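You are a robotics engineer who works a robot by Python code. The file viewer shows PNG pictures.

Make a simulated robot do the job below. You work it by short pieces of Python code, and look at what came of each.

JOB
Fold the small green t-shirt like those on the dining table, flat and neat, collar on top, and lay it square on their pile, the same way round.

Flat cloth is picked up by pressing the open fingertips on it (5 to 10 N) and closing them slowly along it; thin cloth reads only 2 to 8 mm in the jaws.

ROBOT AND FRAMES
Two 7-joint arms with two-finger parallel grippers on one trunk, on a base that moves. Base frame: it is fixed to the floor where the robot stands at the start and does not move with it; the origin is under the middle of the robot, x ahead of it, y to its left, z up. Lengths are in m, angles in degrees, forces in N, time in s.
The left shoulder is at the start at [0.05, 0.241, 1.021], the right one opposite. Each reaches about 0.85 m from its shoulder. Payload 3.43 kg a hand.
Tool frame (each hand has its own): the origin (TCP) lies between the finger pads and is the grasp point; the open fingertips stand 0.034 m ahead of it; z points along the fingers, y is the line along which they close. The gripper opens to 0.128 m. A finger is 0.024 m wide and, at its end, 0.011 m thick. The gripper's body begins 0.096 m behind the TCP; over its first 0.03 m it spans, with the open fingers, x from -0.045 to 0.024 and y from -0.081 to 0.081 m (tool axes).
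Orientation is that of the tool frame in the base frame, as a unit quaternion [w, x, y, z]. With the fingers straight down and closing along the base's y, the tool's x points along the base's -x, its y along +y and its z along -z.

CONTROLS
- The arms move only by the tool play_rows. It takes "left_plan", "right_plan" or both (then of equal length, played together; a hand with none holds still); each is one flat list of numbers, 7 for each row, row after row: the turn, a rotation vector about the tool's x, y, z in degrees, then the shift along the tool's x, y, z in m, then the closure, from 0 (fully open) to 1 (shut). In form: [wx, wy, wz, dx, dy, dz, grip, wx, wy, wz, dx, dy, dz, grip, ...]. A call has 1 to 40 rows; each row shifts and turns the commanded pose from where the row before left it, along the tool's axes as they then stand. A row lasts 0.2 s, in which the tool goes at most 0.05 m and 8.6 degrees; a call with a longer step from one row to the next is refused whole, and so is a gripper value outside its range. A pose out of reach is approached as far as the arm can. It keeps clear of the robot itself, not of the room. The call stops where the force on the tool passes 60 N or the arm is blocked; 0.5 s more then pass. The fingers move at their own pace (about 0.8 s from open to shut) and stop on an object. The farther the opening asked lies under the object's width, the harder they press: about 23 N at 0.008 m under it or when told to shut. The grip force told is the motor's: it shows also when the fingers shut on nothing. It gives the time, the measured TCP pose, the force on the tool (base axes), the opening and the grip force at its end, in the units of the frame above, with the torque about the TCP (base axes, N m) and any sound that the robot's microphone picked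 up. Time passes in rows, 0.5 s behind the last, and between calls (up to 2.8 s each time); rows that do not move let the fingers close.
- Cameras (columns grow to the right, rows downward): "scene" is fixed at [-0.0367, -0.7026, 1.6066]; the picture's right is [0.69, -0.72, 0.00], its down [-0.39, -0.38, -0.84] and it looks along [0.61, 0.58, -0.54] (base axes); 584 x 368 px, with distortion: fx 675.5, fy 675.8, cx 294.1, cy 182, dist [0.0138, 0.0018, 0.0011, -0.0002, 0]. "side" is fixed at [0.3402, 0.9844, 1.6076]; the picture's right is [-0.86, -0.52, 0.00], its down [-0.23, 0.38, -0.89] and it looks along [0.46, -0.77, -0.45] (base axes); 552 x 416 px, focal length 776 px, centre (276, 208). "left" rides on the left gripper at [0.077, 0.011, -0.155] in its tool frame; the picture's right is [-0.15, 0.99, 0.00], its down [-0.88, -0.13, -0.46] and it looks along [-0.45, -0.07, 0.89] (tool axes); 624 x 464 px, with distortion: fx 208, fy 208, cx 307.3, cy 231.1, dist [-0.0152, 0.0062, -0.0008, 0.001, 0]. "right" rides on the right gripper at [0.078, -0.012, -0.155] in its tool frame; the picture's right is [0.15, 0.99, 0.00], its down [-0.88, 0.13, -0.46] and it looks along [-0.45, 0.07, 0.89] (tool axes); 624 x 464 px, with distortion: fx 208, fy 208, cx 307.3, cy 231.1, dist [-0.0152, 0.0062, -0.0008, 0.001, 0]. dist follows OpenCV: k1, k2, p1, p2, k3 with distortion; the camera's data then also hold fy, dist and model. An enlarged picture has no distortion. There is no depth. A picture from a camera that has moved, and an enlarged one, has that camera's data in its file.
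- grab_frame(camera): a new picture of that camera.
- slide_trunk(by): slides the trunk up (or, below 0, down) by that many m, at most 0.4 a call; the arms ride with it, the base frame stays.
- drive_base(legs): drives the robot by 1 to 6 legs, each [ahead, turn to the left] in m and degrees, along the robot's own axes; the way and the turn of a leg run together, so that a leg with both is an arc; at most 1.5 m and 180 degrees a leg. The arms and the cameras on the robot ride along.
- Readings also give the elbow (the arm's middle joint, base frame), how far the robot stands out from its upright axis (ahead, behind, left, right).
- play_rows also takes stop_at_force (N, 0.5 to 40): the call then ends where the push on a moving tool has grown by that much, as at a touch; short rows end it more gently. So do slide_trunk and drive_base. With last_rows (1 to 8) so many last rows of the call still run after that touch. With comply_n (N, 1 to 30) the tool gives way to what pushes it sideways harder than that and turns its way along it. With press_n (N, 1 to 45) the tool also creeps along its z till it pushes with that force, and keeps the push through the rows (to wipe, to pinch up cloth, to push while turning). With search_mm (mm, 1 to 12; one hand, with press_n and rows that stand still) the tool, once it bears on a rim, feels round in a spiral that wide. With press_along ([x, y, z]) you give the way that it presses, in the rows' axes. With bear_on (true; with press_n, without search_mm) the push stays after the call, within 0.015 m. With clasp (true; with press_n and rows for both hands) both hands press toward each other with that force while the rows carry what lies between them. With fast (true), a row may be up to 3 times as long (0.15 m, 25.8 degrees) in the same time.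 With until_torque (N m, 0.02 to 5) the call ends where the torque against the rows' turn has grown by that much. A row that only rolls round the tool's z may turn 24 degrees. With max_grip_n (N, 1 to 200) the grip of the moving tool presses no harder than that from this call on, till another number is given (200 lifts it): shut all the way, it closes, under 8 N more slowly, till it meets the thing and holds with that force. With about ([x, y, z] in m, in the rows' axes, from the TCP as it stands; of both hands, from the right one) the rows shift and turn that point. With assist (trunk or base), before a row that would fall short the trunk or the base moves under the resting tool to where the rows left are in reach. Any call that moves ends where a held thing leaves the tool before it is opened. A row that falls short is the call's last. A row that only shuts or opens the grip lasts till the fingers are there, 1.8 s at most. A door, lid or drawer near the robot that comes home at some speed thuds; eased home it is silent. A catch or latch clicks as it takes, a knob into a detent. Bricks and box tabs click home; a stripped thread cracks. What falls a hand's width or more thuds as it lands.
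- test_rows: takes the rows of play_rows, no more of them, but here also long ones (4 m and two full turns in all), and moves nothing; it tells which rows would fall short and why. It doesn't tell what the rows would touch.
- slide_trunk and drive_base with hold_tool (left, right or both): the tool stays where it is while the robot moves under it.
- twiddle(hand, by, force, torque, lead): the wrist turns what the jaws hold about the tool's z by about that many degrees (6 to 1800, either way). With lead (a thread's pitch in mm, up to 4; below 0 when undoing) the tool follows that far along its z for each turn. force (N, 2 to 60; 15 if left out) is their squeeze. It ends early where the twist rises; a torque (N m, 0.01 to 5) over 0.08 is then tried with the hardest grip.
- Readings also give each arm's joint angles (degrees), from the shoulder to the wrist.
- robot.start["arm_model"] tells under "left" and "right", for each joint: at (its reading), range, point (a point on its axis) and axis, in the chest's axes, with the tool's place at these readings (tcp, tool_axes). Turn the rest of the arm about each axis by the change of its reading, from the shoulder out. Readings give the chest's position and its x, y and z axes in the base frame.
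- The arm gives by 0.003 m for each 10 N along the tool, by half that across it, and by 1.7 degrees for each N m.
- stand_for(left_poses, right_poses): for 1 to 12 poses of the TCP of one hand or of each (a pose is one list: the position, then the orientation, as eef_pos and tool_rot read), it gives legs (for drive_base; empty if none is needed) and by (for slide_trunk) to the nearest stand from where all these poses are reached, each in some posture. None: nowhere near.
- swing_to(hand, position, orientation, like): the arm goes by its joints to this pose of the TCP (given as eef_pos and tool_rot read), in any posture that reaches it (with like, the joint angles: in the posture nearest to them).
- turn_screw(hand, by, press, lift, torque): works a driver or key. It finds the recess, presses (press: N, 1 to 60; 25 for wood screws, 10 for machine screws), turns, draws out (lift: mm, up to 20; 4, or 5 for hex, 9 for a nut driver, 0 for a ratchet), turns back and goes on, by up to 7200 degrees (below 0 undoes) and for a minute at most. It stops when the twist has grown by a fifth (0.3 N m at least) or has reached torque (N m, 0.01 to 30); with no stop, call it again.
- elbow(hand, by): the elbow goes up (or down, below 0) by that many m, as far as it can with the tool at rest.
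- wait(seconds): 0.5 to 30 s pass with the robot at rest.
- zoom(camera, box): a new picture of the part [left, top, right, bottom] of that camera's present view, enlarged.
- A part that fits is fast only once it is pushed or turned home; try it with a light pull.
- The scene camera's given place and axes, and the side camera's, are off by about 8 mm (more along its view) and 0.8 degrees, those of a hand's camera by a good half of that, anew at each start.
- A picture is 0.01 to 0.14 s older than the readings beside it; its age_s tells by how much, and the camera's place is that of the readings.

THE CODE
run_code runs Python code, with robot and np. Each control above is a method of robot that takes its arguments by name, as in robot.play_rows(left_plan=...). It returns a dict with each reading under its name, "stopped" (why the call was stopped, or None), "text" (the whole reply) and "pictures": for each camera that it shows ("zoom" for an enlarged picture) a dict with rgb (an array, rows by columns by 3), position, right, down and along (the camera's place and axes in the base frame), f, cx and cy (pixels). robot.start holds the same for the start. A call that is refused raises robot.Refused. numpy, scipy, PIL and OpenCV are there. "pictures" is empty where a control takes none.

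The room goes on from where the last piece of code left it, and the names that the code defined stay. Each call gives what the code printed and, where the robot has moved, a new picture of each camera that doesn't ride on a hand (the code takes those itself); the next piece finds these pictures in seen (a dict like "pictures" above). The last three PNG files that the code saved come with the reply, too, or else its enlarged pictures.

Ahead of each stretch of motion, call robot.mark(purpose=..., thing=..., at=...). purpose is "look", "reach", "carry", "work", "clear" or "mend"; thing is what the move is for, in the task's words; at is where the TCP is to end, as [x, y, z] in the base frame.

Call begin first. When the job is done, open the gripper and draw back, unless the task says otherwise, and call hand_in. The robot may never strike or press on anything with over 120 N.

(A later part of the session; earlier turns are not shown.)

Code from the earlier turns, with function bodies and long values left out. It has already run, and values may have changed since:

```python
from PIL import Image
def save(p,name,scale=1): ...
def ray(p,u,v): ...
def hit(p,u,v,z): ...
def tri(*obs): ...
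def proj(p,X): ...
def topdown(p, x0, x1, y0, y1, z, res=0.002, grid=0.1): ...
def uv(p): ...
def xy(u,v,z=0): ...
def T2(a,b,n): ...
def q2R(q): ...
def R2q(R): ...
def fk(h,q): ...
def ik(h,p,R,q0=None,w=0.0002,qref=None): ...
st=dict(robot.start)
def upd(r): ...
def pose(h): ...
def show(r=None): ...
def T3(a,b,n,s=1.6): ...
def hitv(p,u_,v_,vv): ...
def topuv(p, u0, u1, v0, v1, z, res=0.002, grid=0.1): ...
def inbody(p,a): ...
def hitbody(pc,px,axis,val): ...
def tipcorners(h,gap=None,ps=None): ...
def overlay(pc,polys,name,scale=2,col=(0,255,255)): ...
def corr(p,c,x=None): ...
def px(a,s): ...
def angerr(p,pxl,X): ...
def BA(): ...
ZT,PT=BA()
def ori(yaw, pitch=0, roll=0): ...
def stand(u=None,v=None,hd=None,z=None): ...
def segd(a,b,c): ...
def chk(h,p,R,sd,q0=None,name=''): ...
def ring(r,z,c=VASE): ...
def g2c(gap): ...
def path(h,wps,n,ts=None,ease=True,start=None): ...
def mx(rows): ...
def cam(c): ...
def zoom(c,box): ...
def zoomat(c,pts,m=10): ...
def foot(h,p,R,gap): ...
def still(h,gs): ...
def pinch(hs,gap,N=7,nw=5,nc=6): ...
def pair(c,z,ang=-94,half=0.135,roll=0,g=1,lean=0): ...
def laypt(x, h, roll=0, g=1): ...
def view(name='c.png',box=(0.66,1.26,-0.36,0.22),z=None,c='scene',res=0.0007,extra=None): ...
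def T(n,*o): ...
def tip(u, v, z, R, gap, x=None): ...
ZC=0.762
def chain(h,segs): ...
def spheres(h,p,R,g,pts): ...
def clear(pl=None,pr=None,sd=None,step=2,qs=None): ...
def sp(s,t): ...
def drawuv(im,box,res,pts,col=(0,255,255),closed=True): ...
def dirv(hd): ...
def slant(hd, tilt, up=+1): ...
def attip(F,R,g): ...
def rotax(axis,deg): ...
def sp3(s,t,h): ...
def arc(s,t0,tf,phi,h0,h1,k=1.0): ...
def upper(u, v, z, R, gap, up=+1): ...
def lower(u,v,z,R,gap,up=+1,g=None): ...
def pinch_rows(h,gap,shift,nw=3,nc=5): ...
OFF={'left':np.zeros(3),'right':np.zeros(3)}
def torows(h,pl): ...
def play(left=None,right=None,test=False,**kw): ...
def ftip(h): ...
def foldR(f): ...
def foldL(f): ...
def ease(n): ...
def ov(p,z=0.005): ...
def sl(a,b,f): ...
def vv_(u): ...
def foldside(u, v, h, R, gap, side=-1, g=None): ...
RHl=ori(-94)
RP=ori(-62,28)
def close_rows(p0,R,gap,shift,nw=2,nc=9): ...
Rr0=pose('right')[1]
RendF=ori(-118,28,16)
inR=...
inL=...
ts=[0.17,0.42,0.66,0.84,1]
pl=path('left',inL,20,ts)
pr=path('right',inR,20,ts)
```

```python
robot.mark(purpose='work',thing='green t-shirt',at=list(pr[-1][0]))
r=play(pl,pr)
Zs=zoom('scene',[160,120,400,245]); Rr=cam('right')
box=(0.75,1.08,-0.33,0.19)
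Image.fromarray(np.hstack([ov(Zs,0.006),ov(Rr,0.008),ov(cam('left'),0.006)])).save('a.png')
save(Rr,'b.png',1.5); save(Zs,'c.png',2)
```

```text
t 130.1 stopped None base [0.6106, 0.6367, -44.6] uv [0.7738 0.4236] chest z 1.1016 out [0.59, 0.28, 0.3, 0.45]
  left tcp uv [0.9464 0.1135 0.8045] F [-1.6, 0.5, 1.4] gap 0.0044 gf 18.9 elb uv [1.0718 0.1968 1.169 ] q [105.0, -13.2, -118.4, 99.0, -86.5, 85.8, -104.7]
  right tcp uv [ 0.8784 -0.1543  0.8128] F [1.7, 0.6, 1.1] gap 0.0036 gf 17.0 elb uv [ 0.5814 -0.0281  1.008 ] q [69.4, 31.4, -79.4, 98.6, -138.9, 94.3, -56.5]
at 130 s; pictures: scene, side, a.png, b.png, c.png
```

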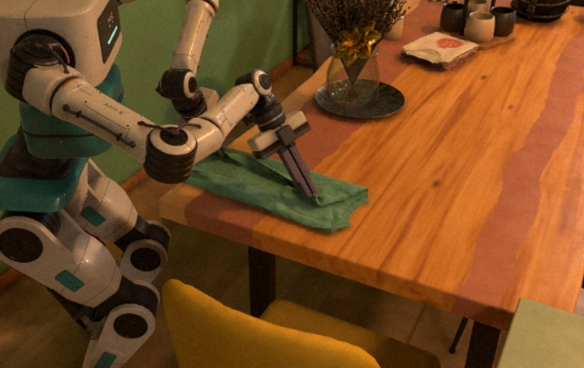

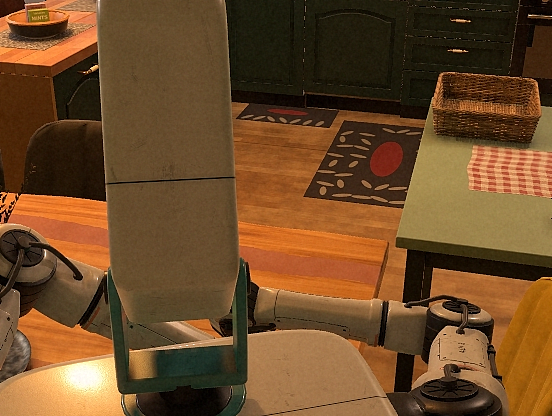

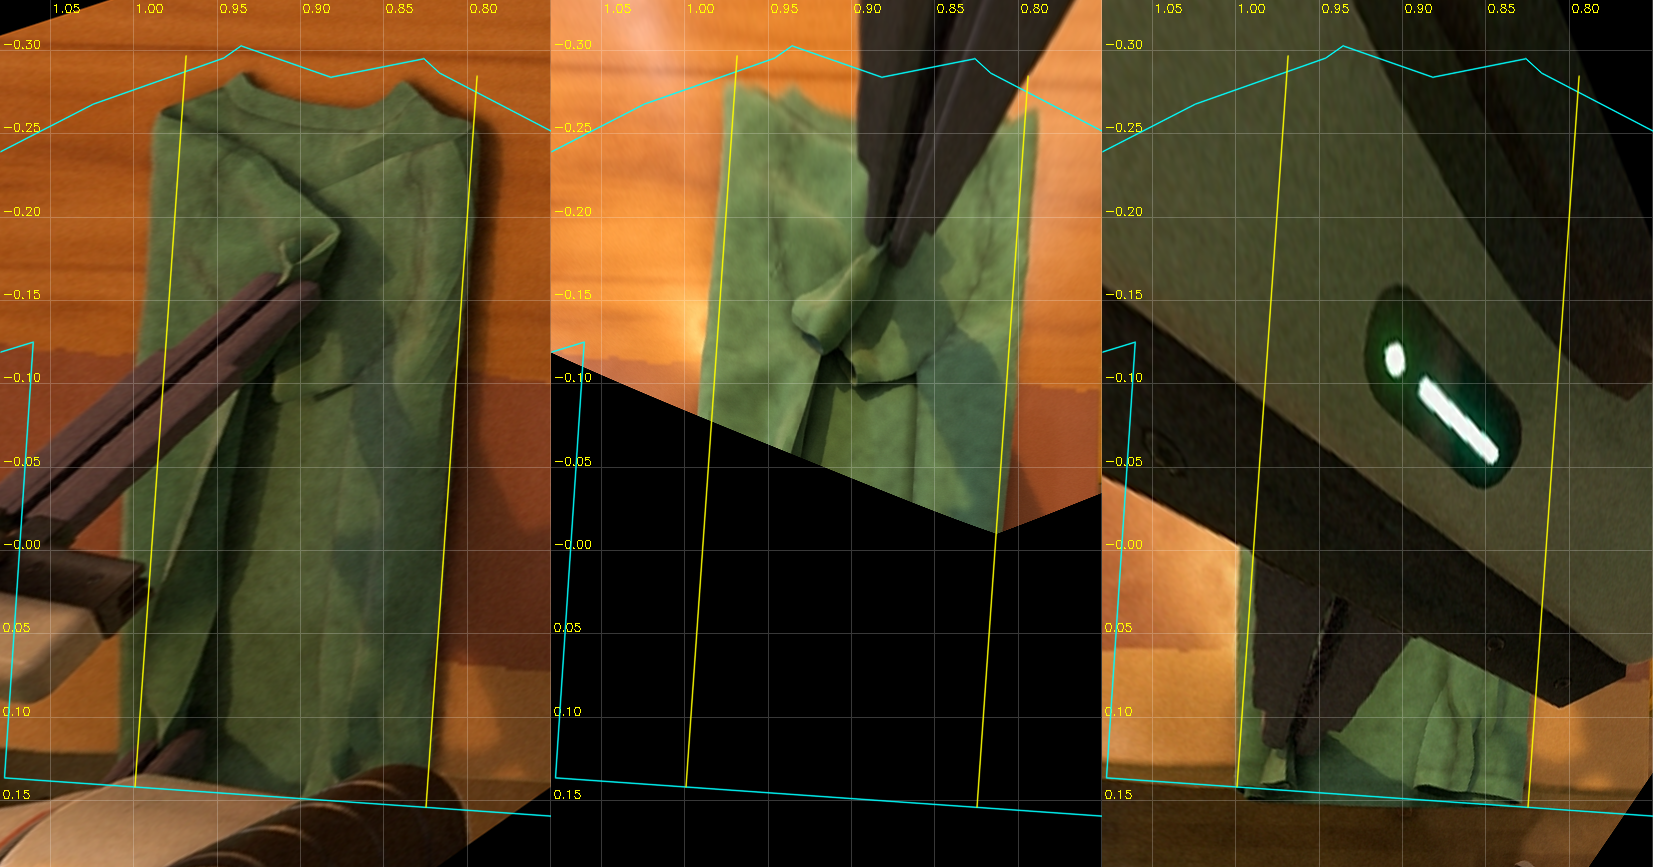

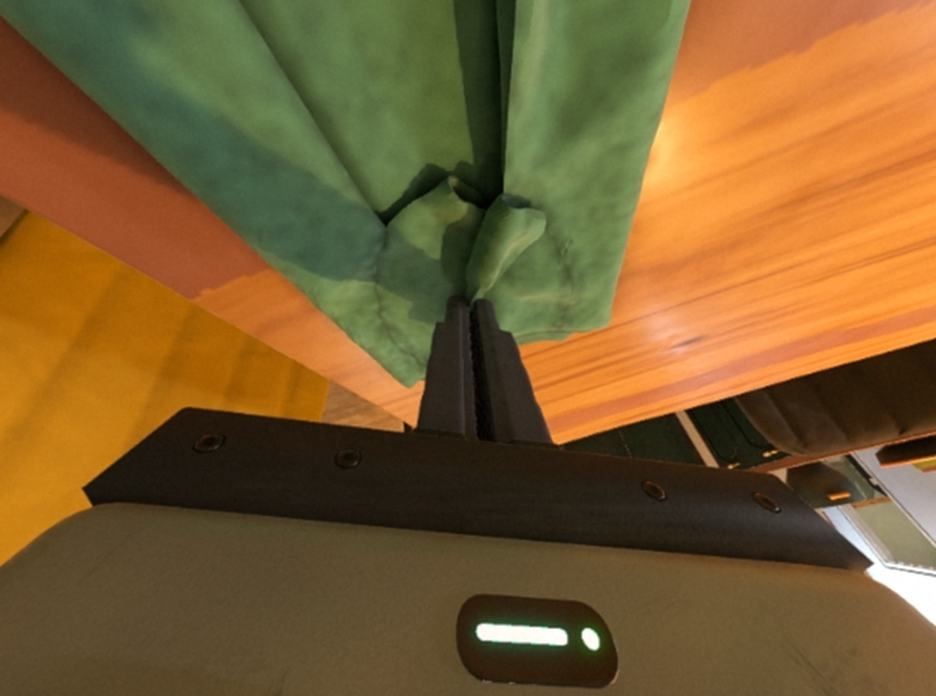

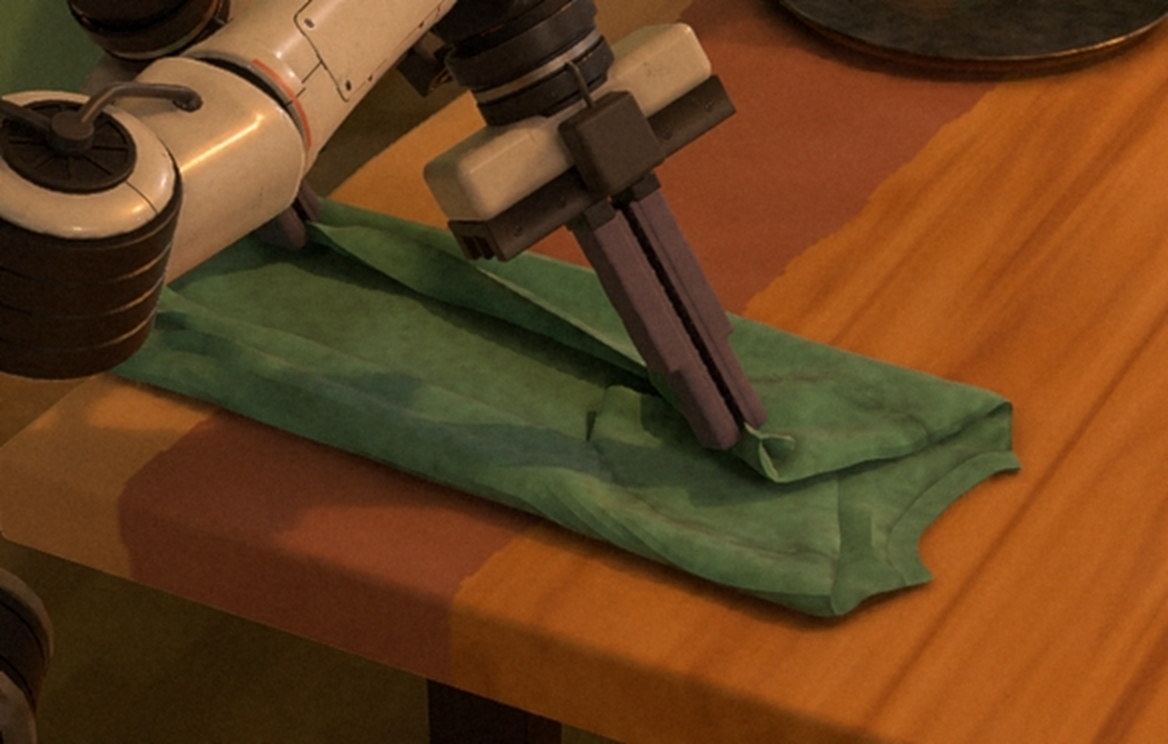

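```python
import inspect
Z=view('c.png',box=(0.70,1.14,-0.36,0.22))
Zs=zoom('scene',[160,120,400,245]); save(Zs,'s.png',1)
L=cam('left'); Rr=cam('right')
Image.fromarray(np.hstack([L['rgb'],Rr['rgb']])).resize((1872,696),Image.LANCZOS).save('h.png')
for h in('left','right'): print(h,uv(ftip(h)),st[h+'_joint angles'])
print(st.keys())
```

```text
left [0.9633 0.1124 0.775 ] [105.0, -13.2, -118.4, 99.0, -86.5, 85.8, -104.7]
right [ 0.8779 -0.1721  0.7839] [69.4, 31.4, -79.4, 98.6, -138.9, 94.3, -56.5]
dict_keys(['stopped', 'text', 't', 'left_eef_pos', 'left_tool_rot', 'left_wrist_force', 'left_ft_torque', 'left_finger_gap', 'left_gripper_force', 'left_joint angles', 'left_elbow', 'right_eef_pos', 'right_tool_rot', 'right_wrist_force', 'right_ft_torque', 'right_finger_gap', 'right_gripper_force', 'right_joint angles', 'right_elbow', 'trunk travel left (down, up)', 'robot x, y, heading', 'stands out', 'chest position', 'chest axes', 'pictures', 'arm_model', "left joints allow a turn about the tool's z of", "right joints allow a turn about the tool's z of", 'left hand out of reach, approached as far as the arm can', 'left_mean force', 'right_mean force', 'right hand out of reach, approached as far as the arm can'])
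at 130 s; pictures: c.png, s.png, h.png
```

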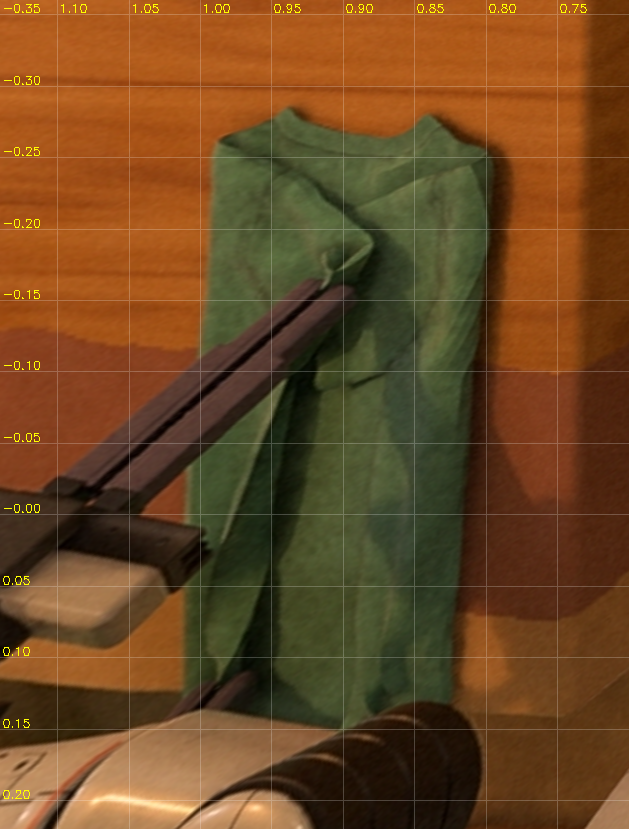

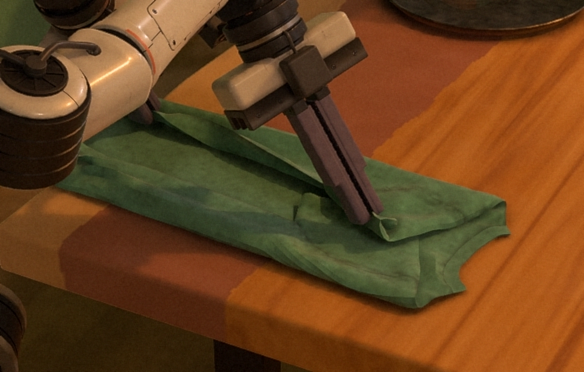

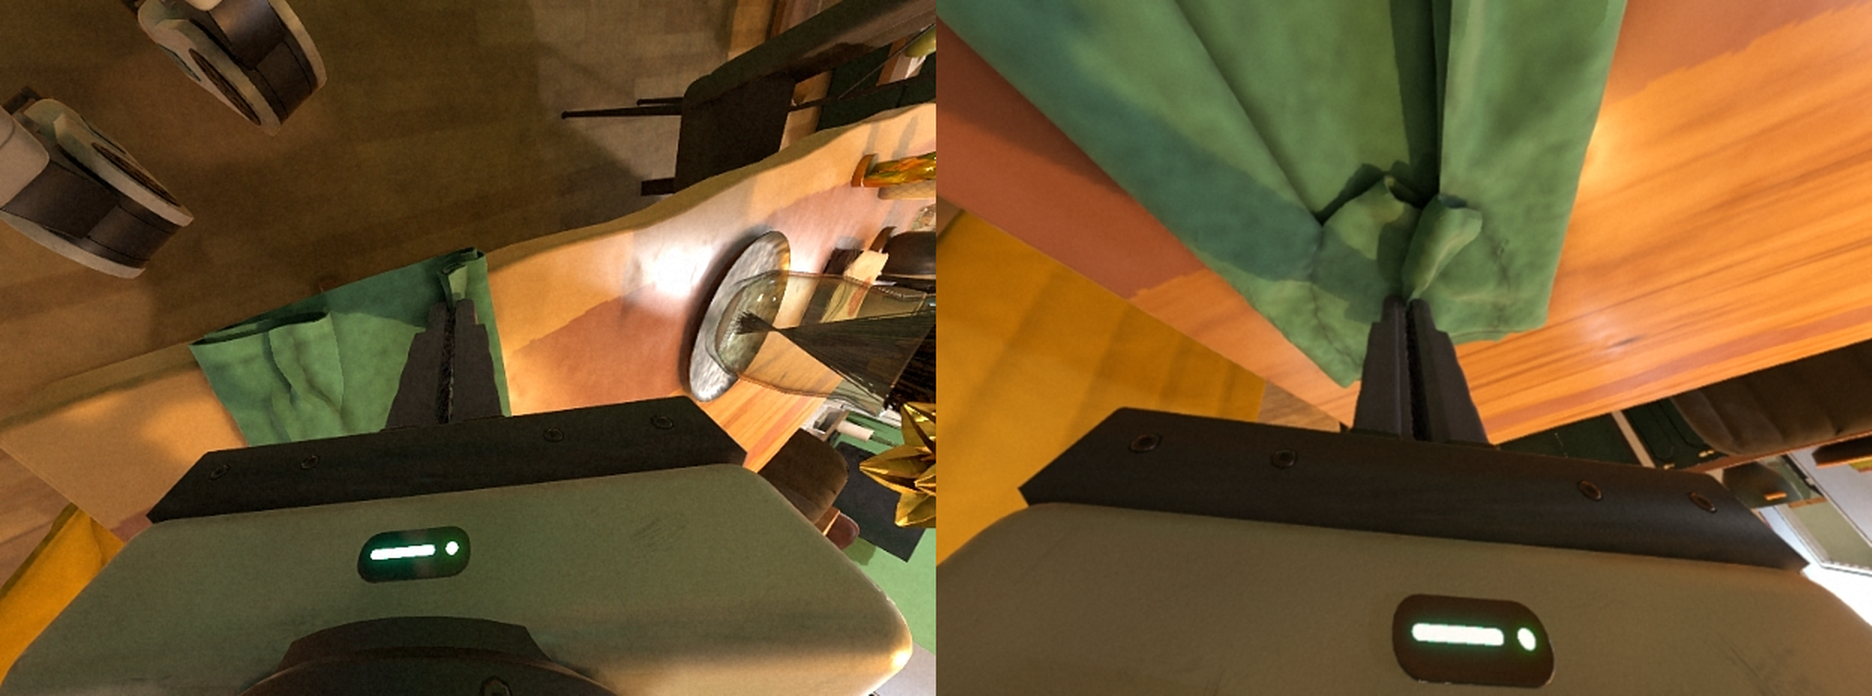

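```python
RL=ori(-94,0,8); RR=ori(-116,28,4)
pl=path('left',[attip(sp3(0.032,0.046,0.014),RL,1)],6)
pr=path('right',[attip(sp3(0.323,-0.034,0.022),RR,1)],6)
clear(pl,pr)
r=play(pl,pr,test=True); print(r['text'][:600])
```

```text
{'arms': (np.float64(0.039), 2, (24, 25)), 'obs': (np.float64(0.182), 5, 'left', 34), 'ik': (np.float64(0.0), 5, 'right')} {'left': array([  99.,    7., -110.,  107.,  -90.,   76., -113.]), 'right': array([  86.,   29., -100.,   92., -120.,   89.,  -58.])}
[(4.5, 0.001), (2.4, 0.0037)] every row is in reach
Traceback (most recent call last):
  File "code68", line 6, in <module>
    r=play(pl,pr,test=True); print(r['text'][:600])
                                   ~^^^^^^^^
TypeError: 'NoneType' object is not subscriptable
at 130 s; pictures: scene, side
```

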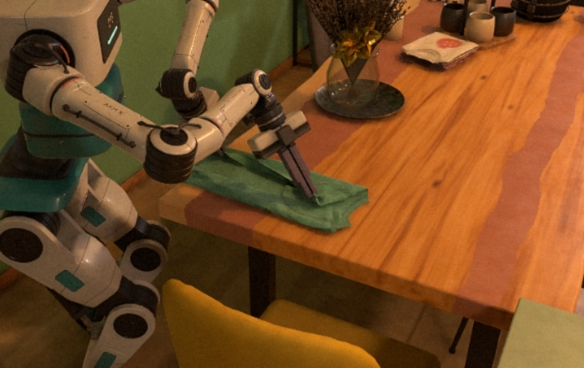

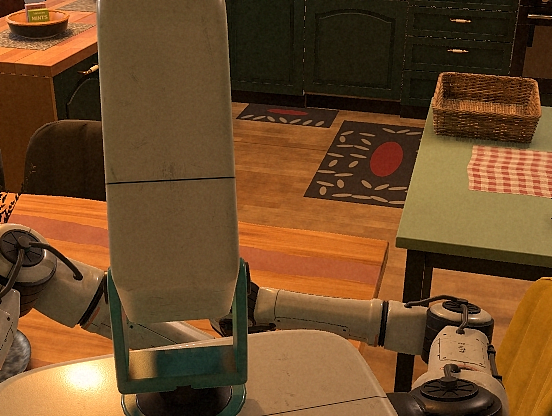

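```python
robot.mark(purpose='work',thing='small green t-shirt (second side fold)',at=list(pr[-1][0]))
play(pl,pr)
Z=view('c.png',box=(0.70,1.14,-0.36,0.22))
Zs=zoom('scene',[160,120,400,245]); save(Zs,'s.png',1)
L=cam('left'); Rr=cam('right')
Image.fromarray(np.hstack([L['rgb'],Rr['rgb']])).resize((1872,696),Image.LANCZOS).save('h.png')
for h in('left','right'): print(h,uv(ftip(h)),st[h+'_joint angles'])
```

```text
t 132.0 stopped None base [0.6106, 0.6367, -44.6] uv [0.7738 0.4236] chest z 1.1016 out [0.58, 0.28, 0.32, 0.44]
  left tcp uv [0.951  0.1133 0.8063] F [-0.4, 1.0, 1.4] gap 0.0044 gf 19.0 elb uv [1.1677 0.2316 1.163 ] q [102.8, 5.8, -113.4, 107.1, -87.1, 72.6, -113.3]
  right tcp uv [ 0.8604 -0.156   0.8104] F [1.4, -0.8, 2.2] gap 0.0036 gf 16.0 elb uv [ 0.5951 -0.0314  1.018 ] q [72.0, 29.1, -80.7, 92.6, -132.6, 99.5, -65.2]
left [0.9556 0.1128 0.7726] [102.8, 5.8, -113.4, 107.1, -87.1, 72.6, -113.3]
right [ 0.8554 -0.1712  0.7804] [72.0, 29.1, -80.7, 92.6, -132.6, 99.5, -65.2]
at 132 s; pictures: scene, side, c.png, s.png, h.png
```

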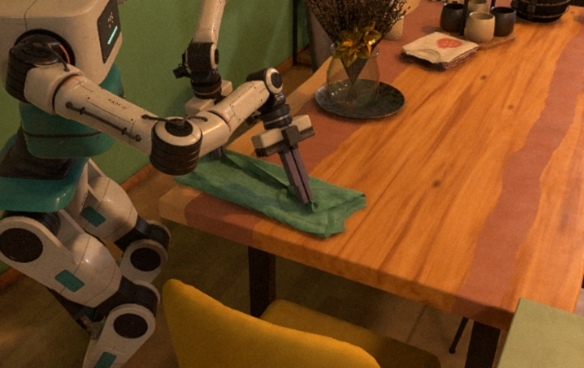

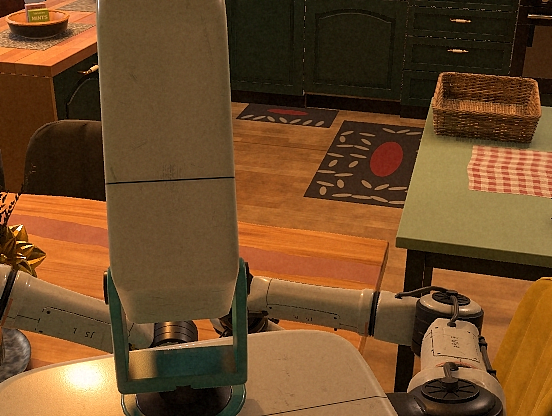

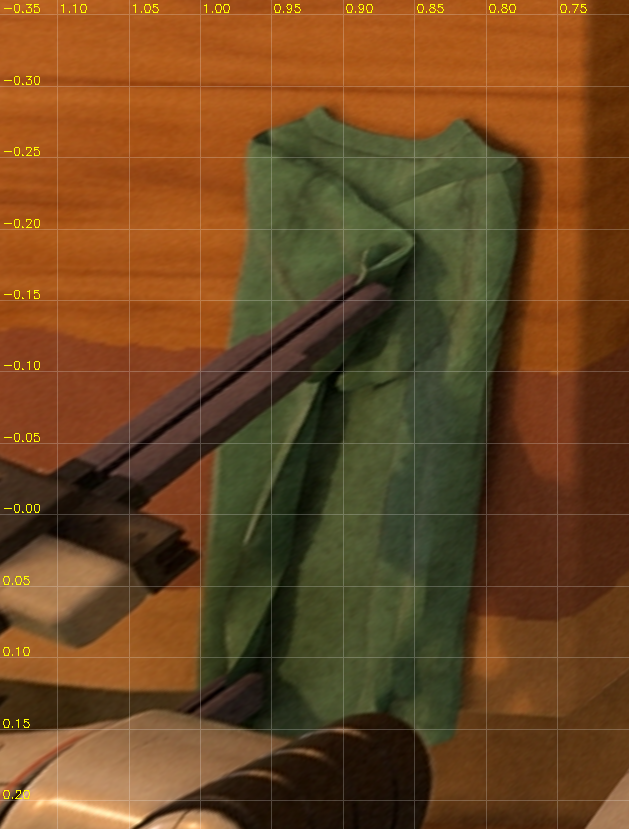

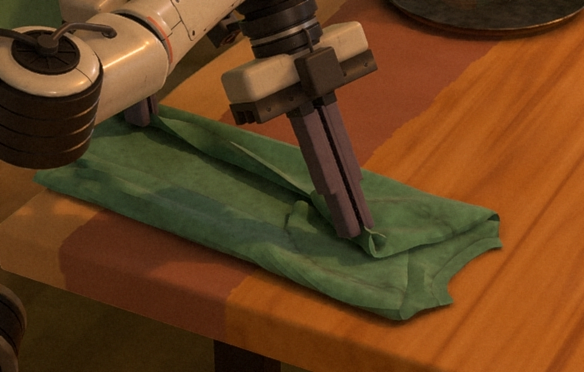

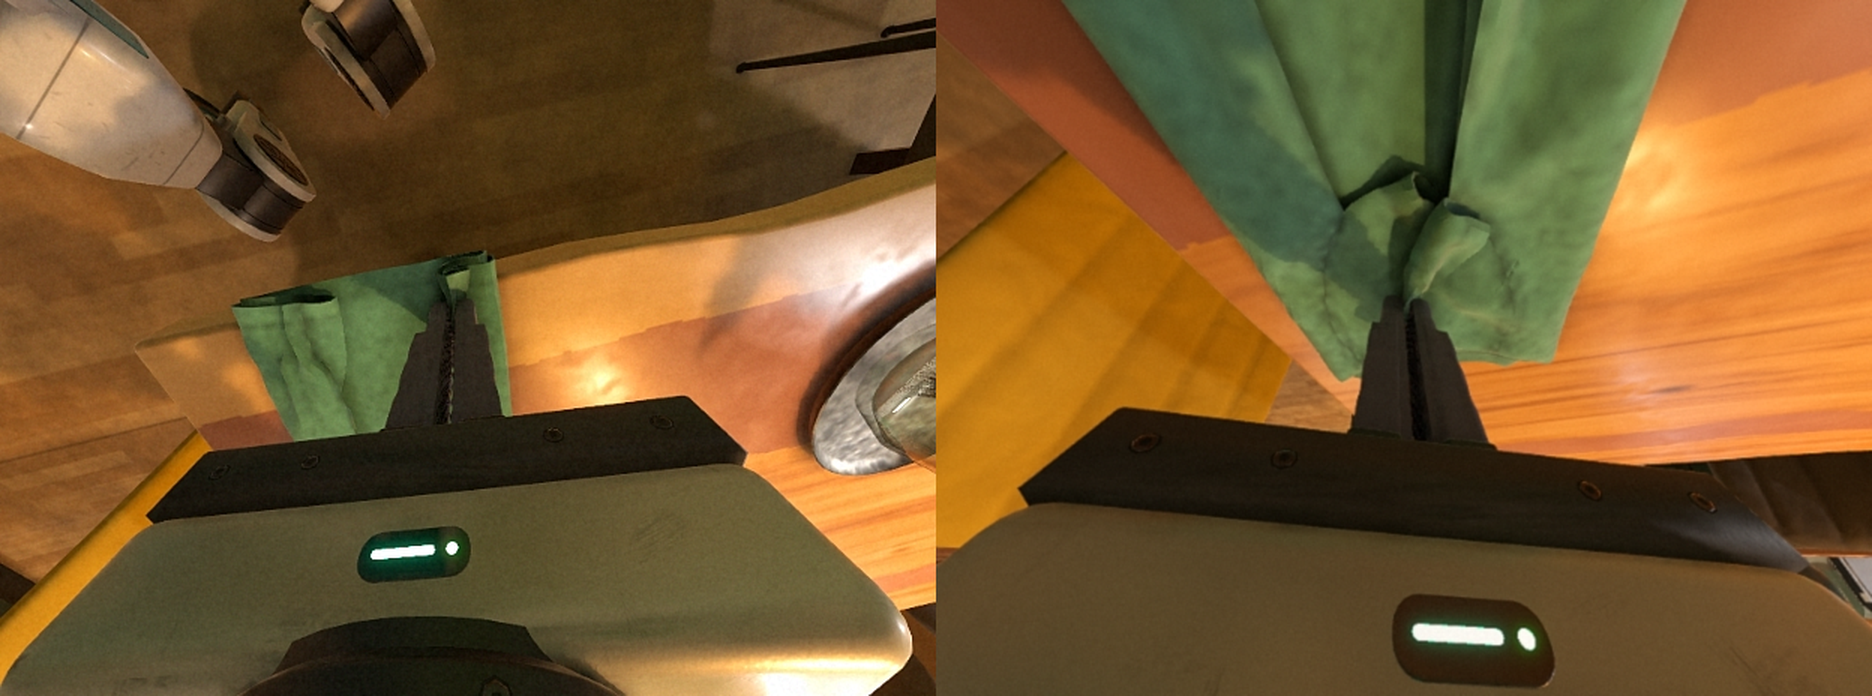

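```python
out={}
for h,R in(('left',RL),('right',RR)):
    F=uv(ftip(h)+R[:,1]*0.002)
    hh=F[2]-ZT
    out[h]=[foldside(F[0],F[1],hh,R,g,side=+1) for g in(0.012,0.02,0.028,0.034,0.034)]
robot.mark(purpose='clear',thing='small green t-shirt (second side fold)',at=list(out['right'][-1][0]))
play(out['left'],out['right'])
def look(box=(0.70,1.14,-0.36,0.22)):
    global Z,Zs,L,Rr
    Z=view('c.png',box=box)
    Zs=zoom('scene',[160,120,400,245]); save(Zs,'s.png',1)
    L=cam('left'); Rr=cam('right')
    Image.fromarray(np.hstack([L['rgb'],Rr['rgb']])).resize((1872,696),Image.LANCZOS).save('h.png')
    for h in('left','right'): print(h,'tip',uv(ftip(h)))
look()
```

```text
t 133.5 stopped None base [0.6106, 0.6367, -44.6] uv [0.7738 0.4236] chest z 1.1016 out [0.58, 0.28, 0.31, 0.45]
  left tcp uv [0.9366 0.114  0.8042] F [1.0, 2.1, 1.4] gap 0.0344 gf 0.0 elb uv [1.157  0.2245 1.16  ] q [102.2, 3.4, -112.9, 106.0, -86.7, 73.0, -112.0]
  right tcp uv [ 0.8469 -0.1497  0.8091] F [1.3, -0.3, 0.8] gap 0.0344 gf 0.1 elb uv [ 0.5825 -0.0316  1.017 ] q [71.5, 31.5, -81.0, 96.3, -132.9, 100.2, -64.0]
left tip [0.9413 0.1138 0.7705]
right tip [ 0.8417 -0.1651  0.7792]
at 133 s; pictures: scene, side, c.png, s.png, h.png
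```

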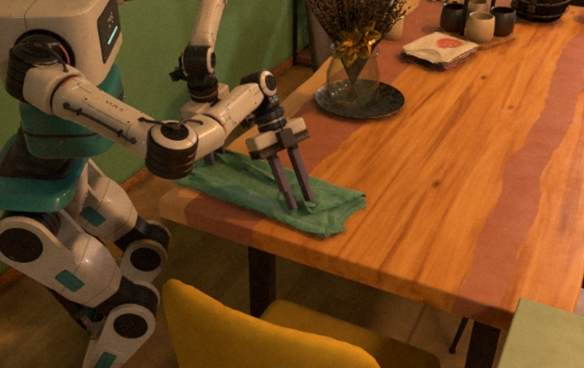

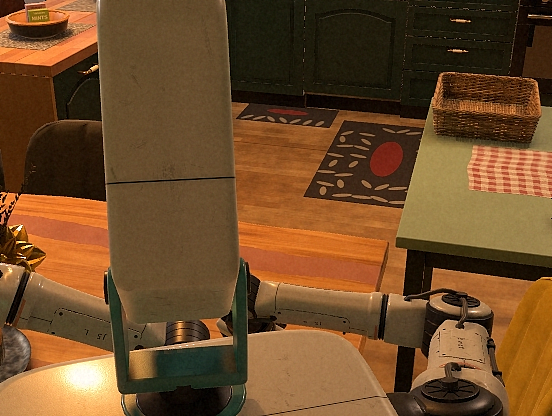

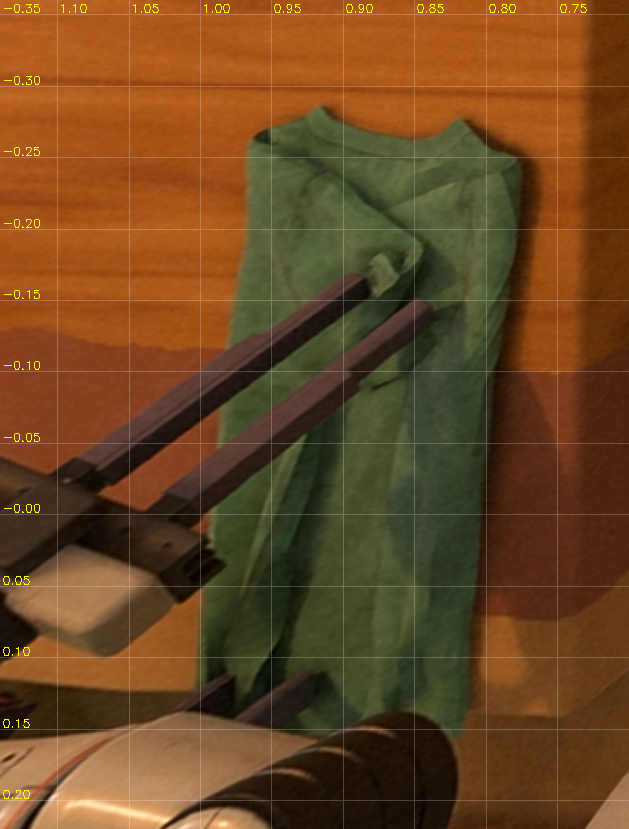

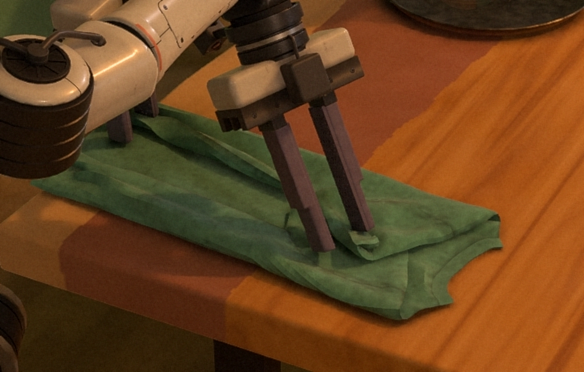

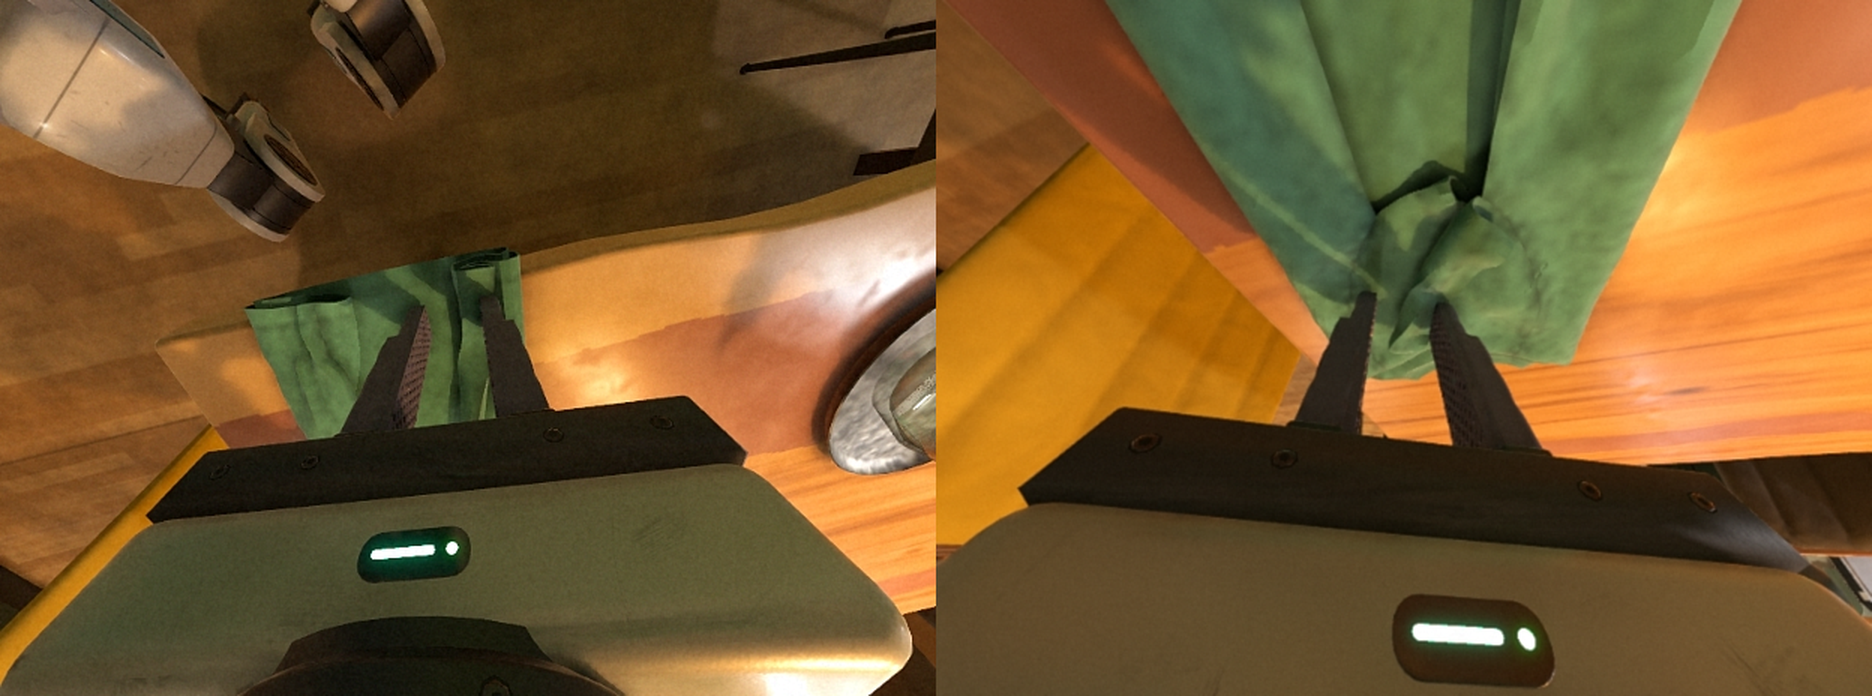

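```python
a=zoom('left',[230,140,390,260]); save(a,'a.png',1)
b=zoom('right',[230,100,410,260]); save(b,'b.png',1)
c=zoom('scene',[260,170,340,225]); save(c,'d.png',1)
```

```text
at 133 s; pictures: a.png, b.png, d.png
```

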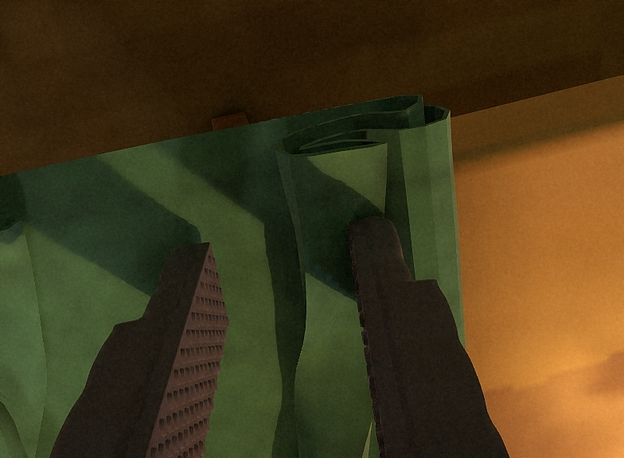

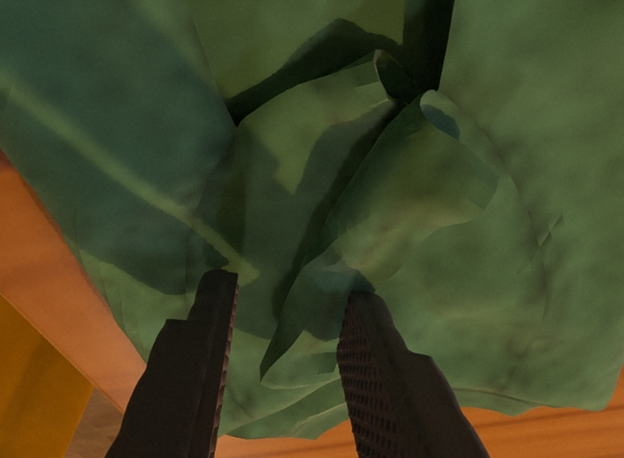

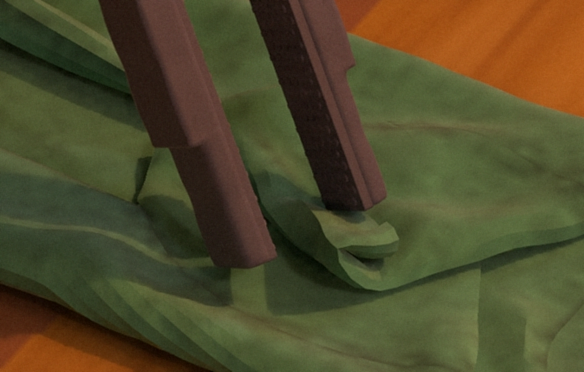

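```python
RL2=ori(-94,0,12); RR2=ori(-116,28,14)
FL=uv(ftip('left')+pose('left')[1][:,1]*0.017); FR=uv(ftip('right')+pose('right')[1][:,1]*0.017); print(FL,FR)
pl=path('left',[foldside(FL[0]-0.024,FL[1]+0.002,0.013,RL2,0.034,+1)],5)
pr=path('right',[foldside(FR[0]-0.024,FR[1]+0.008,0.021,RR2,0.034,+1)],5)
clear(pl,pr)
robot.mark(purpose='work',thing='small green t-shirt (smooth the flap)',at=list(pr[-1][0]))
play(pl,pr)
look()
```

```text
[0.9581 0.1126 0.7729] [ 0.8569 -0.1726  0.7804]
{'arms': (np.float64(0.029), 4, (24, 25)), 'obs': (np.float64(0.19), 0, 'left', 34), 'ik': (np.float64(0.0), 4, 'right')} {'left': array([ 100.,   -3., -111.,  103.,  -89.,   79., -107.]), 'right': array([  80.,   43.,  -96.,  110., -132.,   86.,  -50.])}
t 135.0 stopped None base [0.6106, 0.6367, -44.6] uv [0.7738 0.4236] chest z 1.1016 out [0.56, 0.28, 0.3, 0.5]
  left tcp uv [0.9111 0.1164 0.8016] F [0.5, 1.4, 3.1] gap 0.0344 gf 0.0 elb uv [1.1194 0.208  1.16  ] q [102.3, -4.2, -112.9, 103.4, -86.7, 76.0, -107.4]
  right tcp uv [ 0.8191 -0.1398  0.805 ] F [2.4, 0.1, 2.3] gap 0.034 gf 0.0 elb uv [ 0.5216 -0.0219  1.011 ] q [67.3, 42.4, -80.0, 110.2, -138.3, 93.3, -57.4]
left tip [0.9183 0.1158 0.7684]
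right tip [ 0.8187 -0.1573  0.7758]
at 135 s; pictures: scene, side, c.png, s.png, h.png
```

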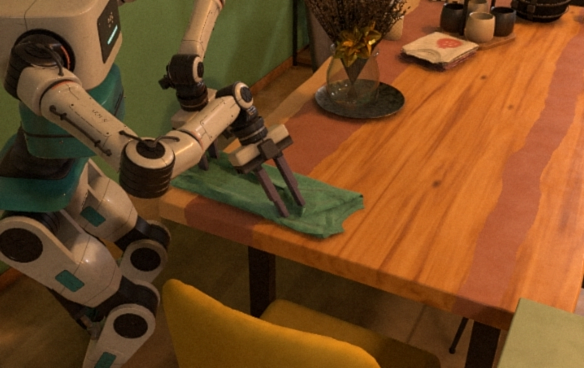

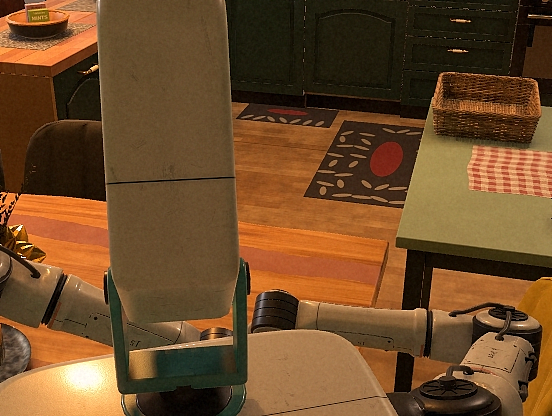

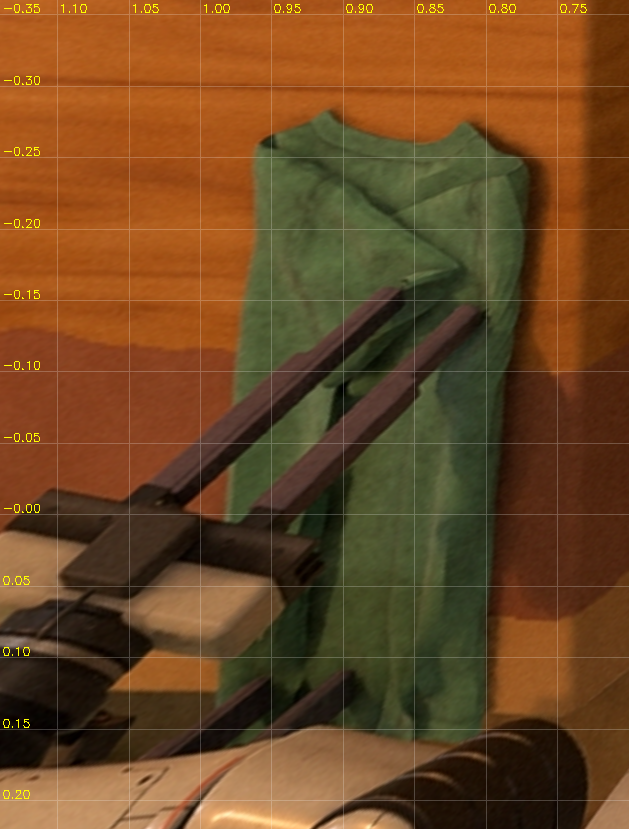

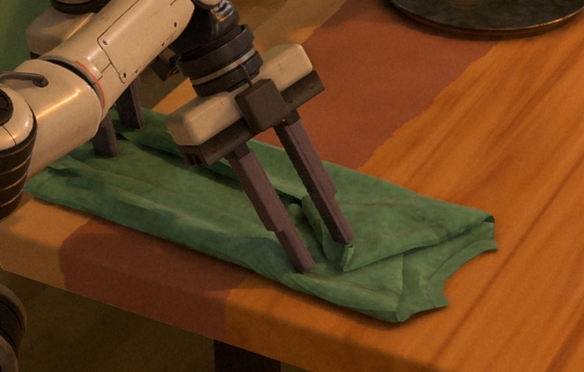

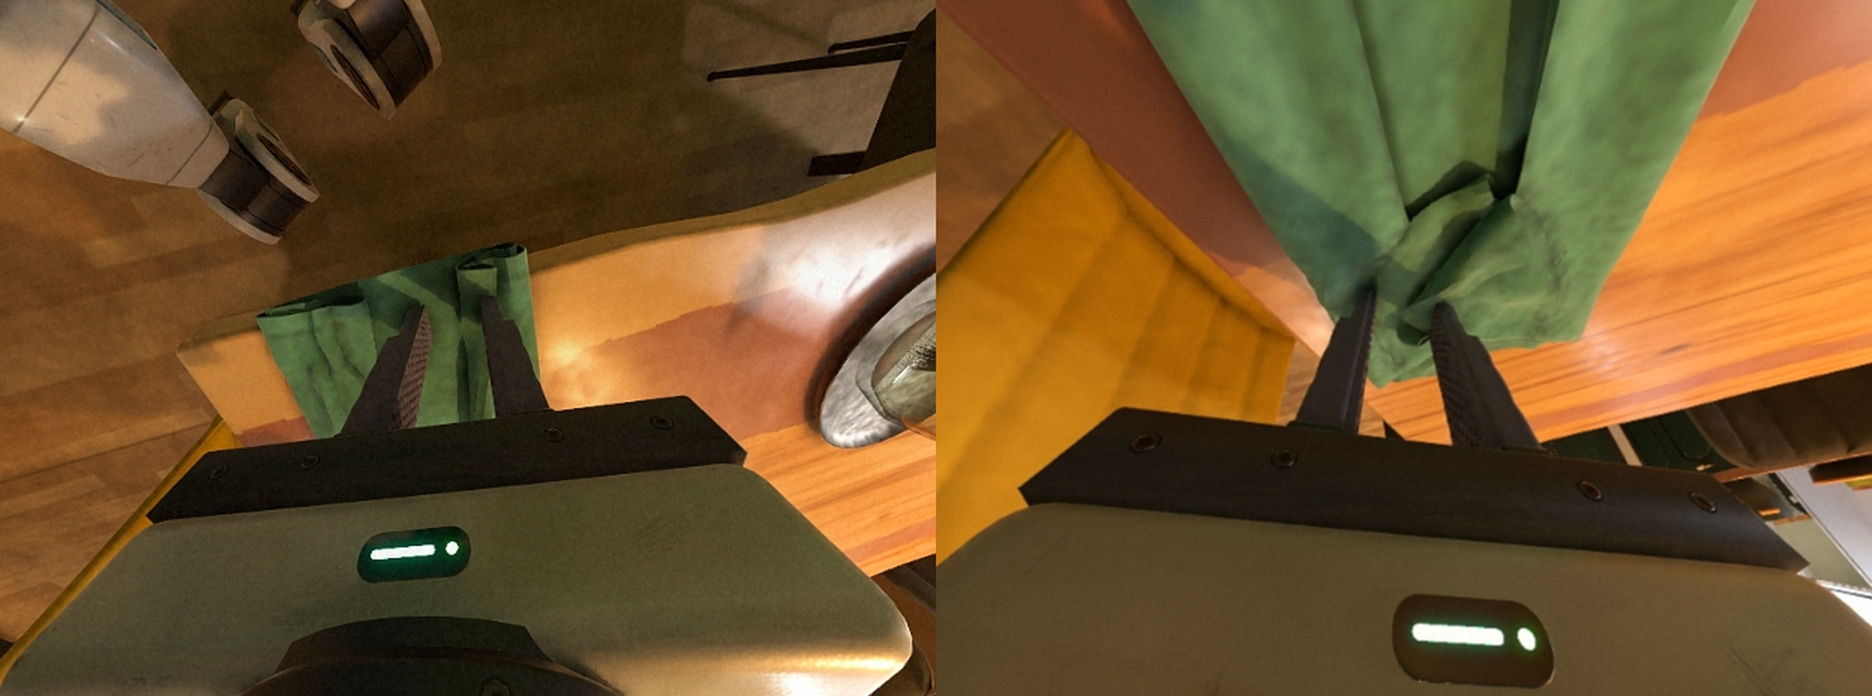

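```python
a=zoom('left',[160,130,390,300]); save(a,'a.png',1)
b=zoom('right',[230,100,410,260]); save(b,'b.png',1)
c=zoom('scene',[190,135,330,225]); save(c,'d.png',1)
for h in('left','right'):
    p,R=pose(h)
    for s in(-1,1):
        print(h,s,[np.round(uv(p+R@np.array([x,s*y,0.034]))-[0,0,ZT],4) for x in(-0.0115,0.0115) for y in(0.017,0.026)])
```

```text
left -1 [array([0.9008, 0.1056, 0.0063]), array([0.8921, 0.1062, 0.0044]), array([0.9025, 0.1285, 0.0063]), array([0.8938, 0.1291, 0.0043])]
left 1 [array([0.934 , 0.1031, 0.0135]), array([0.9428, 0.1025, 0.0154]), array([0.9357, 0.1261, 0.0135]), array([0.9444, 0.1254, 0.0154])]
right -1 [array([ 0.7982, -0.1587,  0.0185]), array([ 0.7904, -0.1549,  0.0163]), array([ 0.8094, -0.1415,  0.008 ]), array([ 0.8016, -0.1377,  0.0059])]
right 1 [array([ 0.8279, -0.173 ,  0.0267]), array([ 0.8358, -0.1768,  0.0289]), array([ 0.8391, -0.1559,  0.0162]), array([ 0.847 , -0.1597,  0.0184])]
at 135 s; pictures: a.png, b.png, d.png
```

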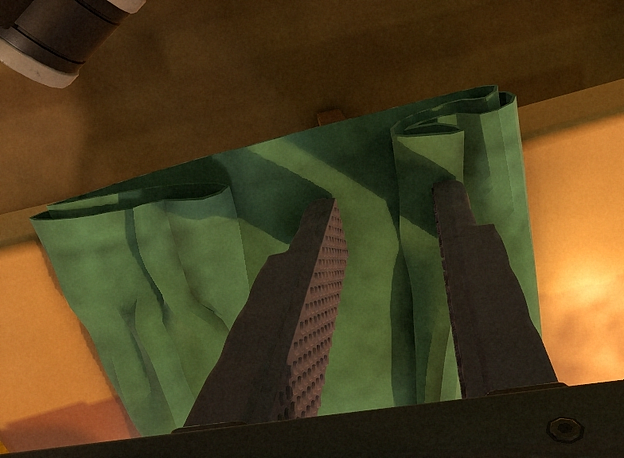

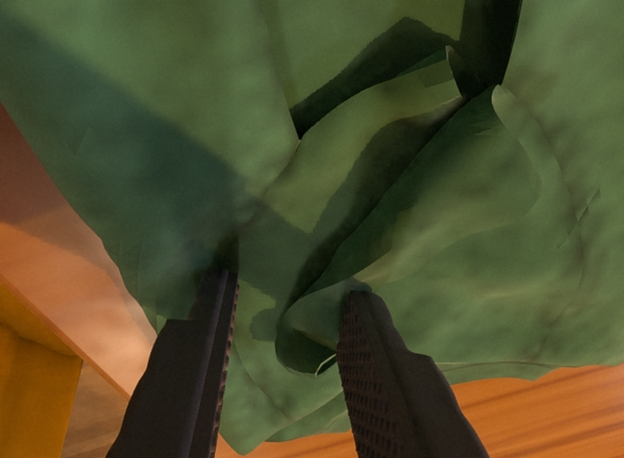

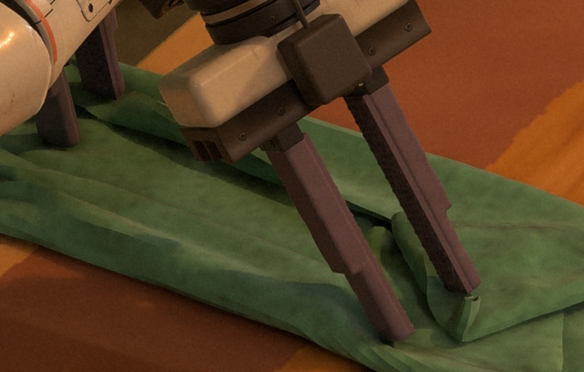

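```python
T('lipcorner',(b,(497,87),1),(c,(397,212),1))
for n,q in dict(corner=(497,87),edge1=(540,185),edge2=(450,228),edge3=(380,272),bend1=(420,150),bend2=(350,225),bend3=(290,310),nearsl=(452,50)).items():
    print(n,[np.round(uv(hit(b,*q,ZT+h))[:2],4) for h in(0.015,0.025)])
for n,q in dict(fold=(515,95),foldb=(530,250),lipedge=(463,130),lipedge2=(460,180),bend=(393,135),bend2=(400,250),nearedge=(230,187),nearfold=(32,217)).items():
    print(n,[np.round(uv(hit(a,*q,ZT+h))[:2],4) for h in(0.006,0.014)])
bx=(0.74,1.02,-0.30,0.0)
im=np.hstack([topuv(b,*bx,ZT+0.02,0.0004,0.02),topuv(c,*bx,ZT+0.02,0.0004,0.02)]); Image.fromarray(im).save('a.png')
```

```text
lipcorner [ 0.8853 -0.1019  0.7803] h 0.022 [0.0025, 0.0025]
corner [array([ 0.8857, -0.105 ]), array([ 0.8818, -0.0969])]
edge1 [array([ 0.8979, -0.1415]), array([ 0.8931, -0.1305])]
edge2 [array([ 0.8721, -0.146 ]), array([ 0.8695, -0.1346])]
edge3 [array([ 0.8496, -0.1546]), array([ 0.8487, -0.1424])]
bend1 [array([ 0.8664, -0.1145]), array([ 0.8642, -0.1056])]
bend2 [array([ 0.8447, -0.1308]), array([ 0.8443, -0.1206])]
bend3 [array([ 0.8188, -0.1578]), array([ 0.8206, -0.1454])]
nearsl [array([ 0.8758, -0.0916]), array([ 0.8728, -0.0846])]
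fold [array([0.9735, 0.147 ]), array([0.9704, 0.1489])]
foldb [array([0.9717, 0.0843]), array([0.9687, 0.0889])]
lipedge [array([0.9525, 0.1399]), array([0.9503, 0.1422])]
lipedge2 [array([0.9481, 0.122 ]), array([0.9461, 0.1249])]
bend [array([0.9273, 0.1451]), array([0.9261, 0.1471])]
bend2 [array([0.9197, 0.1013]), array([0.9189, 0.1052])]
nearedge [array([0.8679, 0.1431]), array([0.8691, 0.1452])]
nearfold [array([0.8044, 0.1515]), array([0.8084, 0.1532])]
at 135 s; pictures: a.png
```

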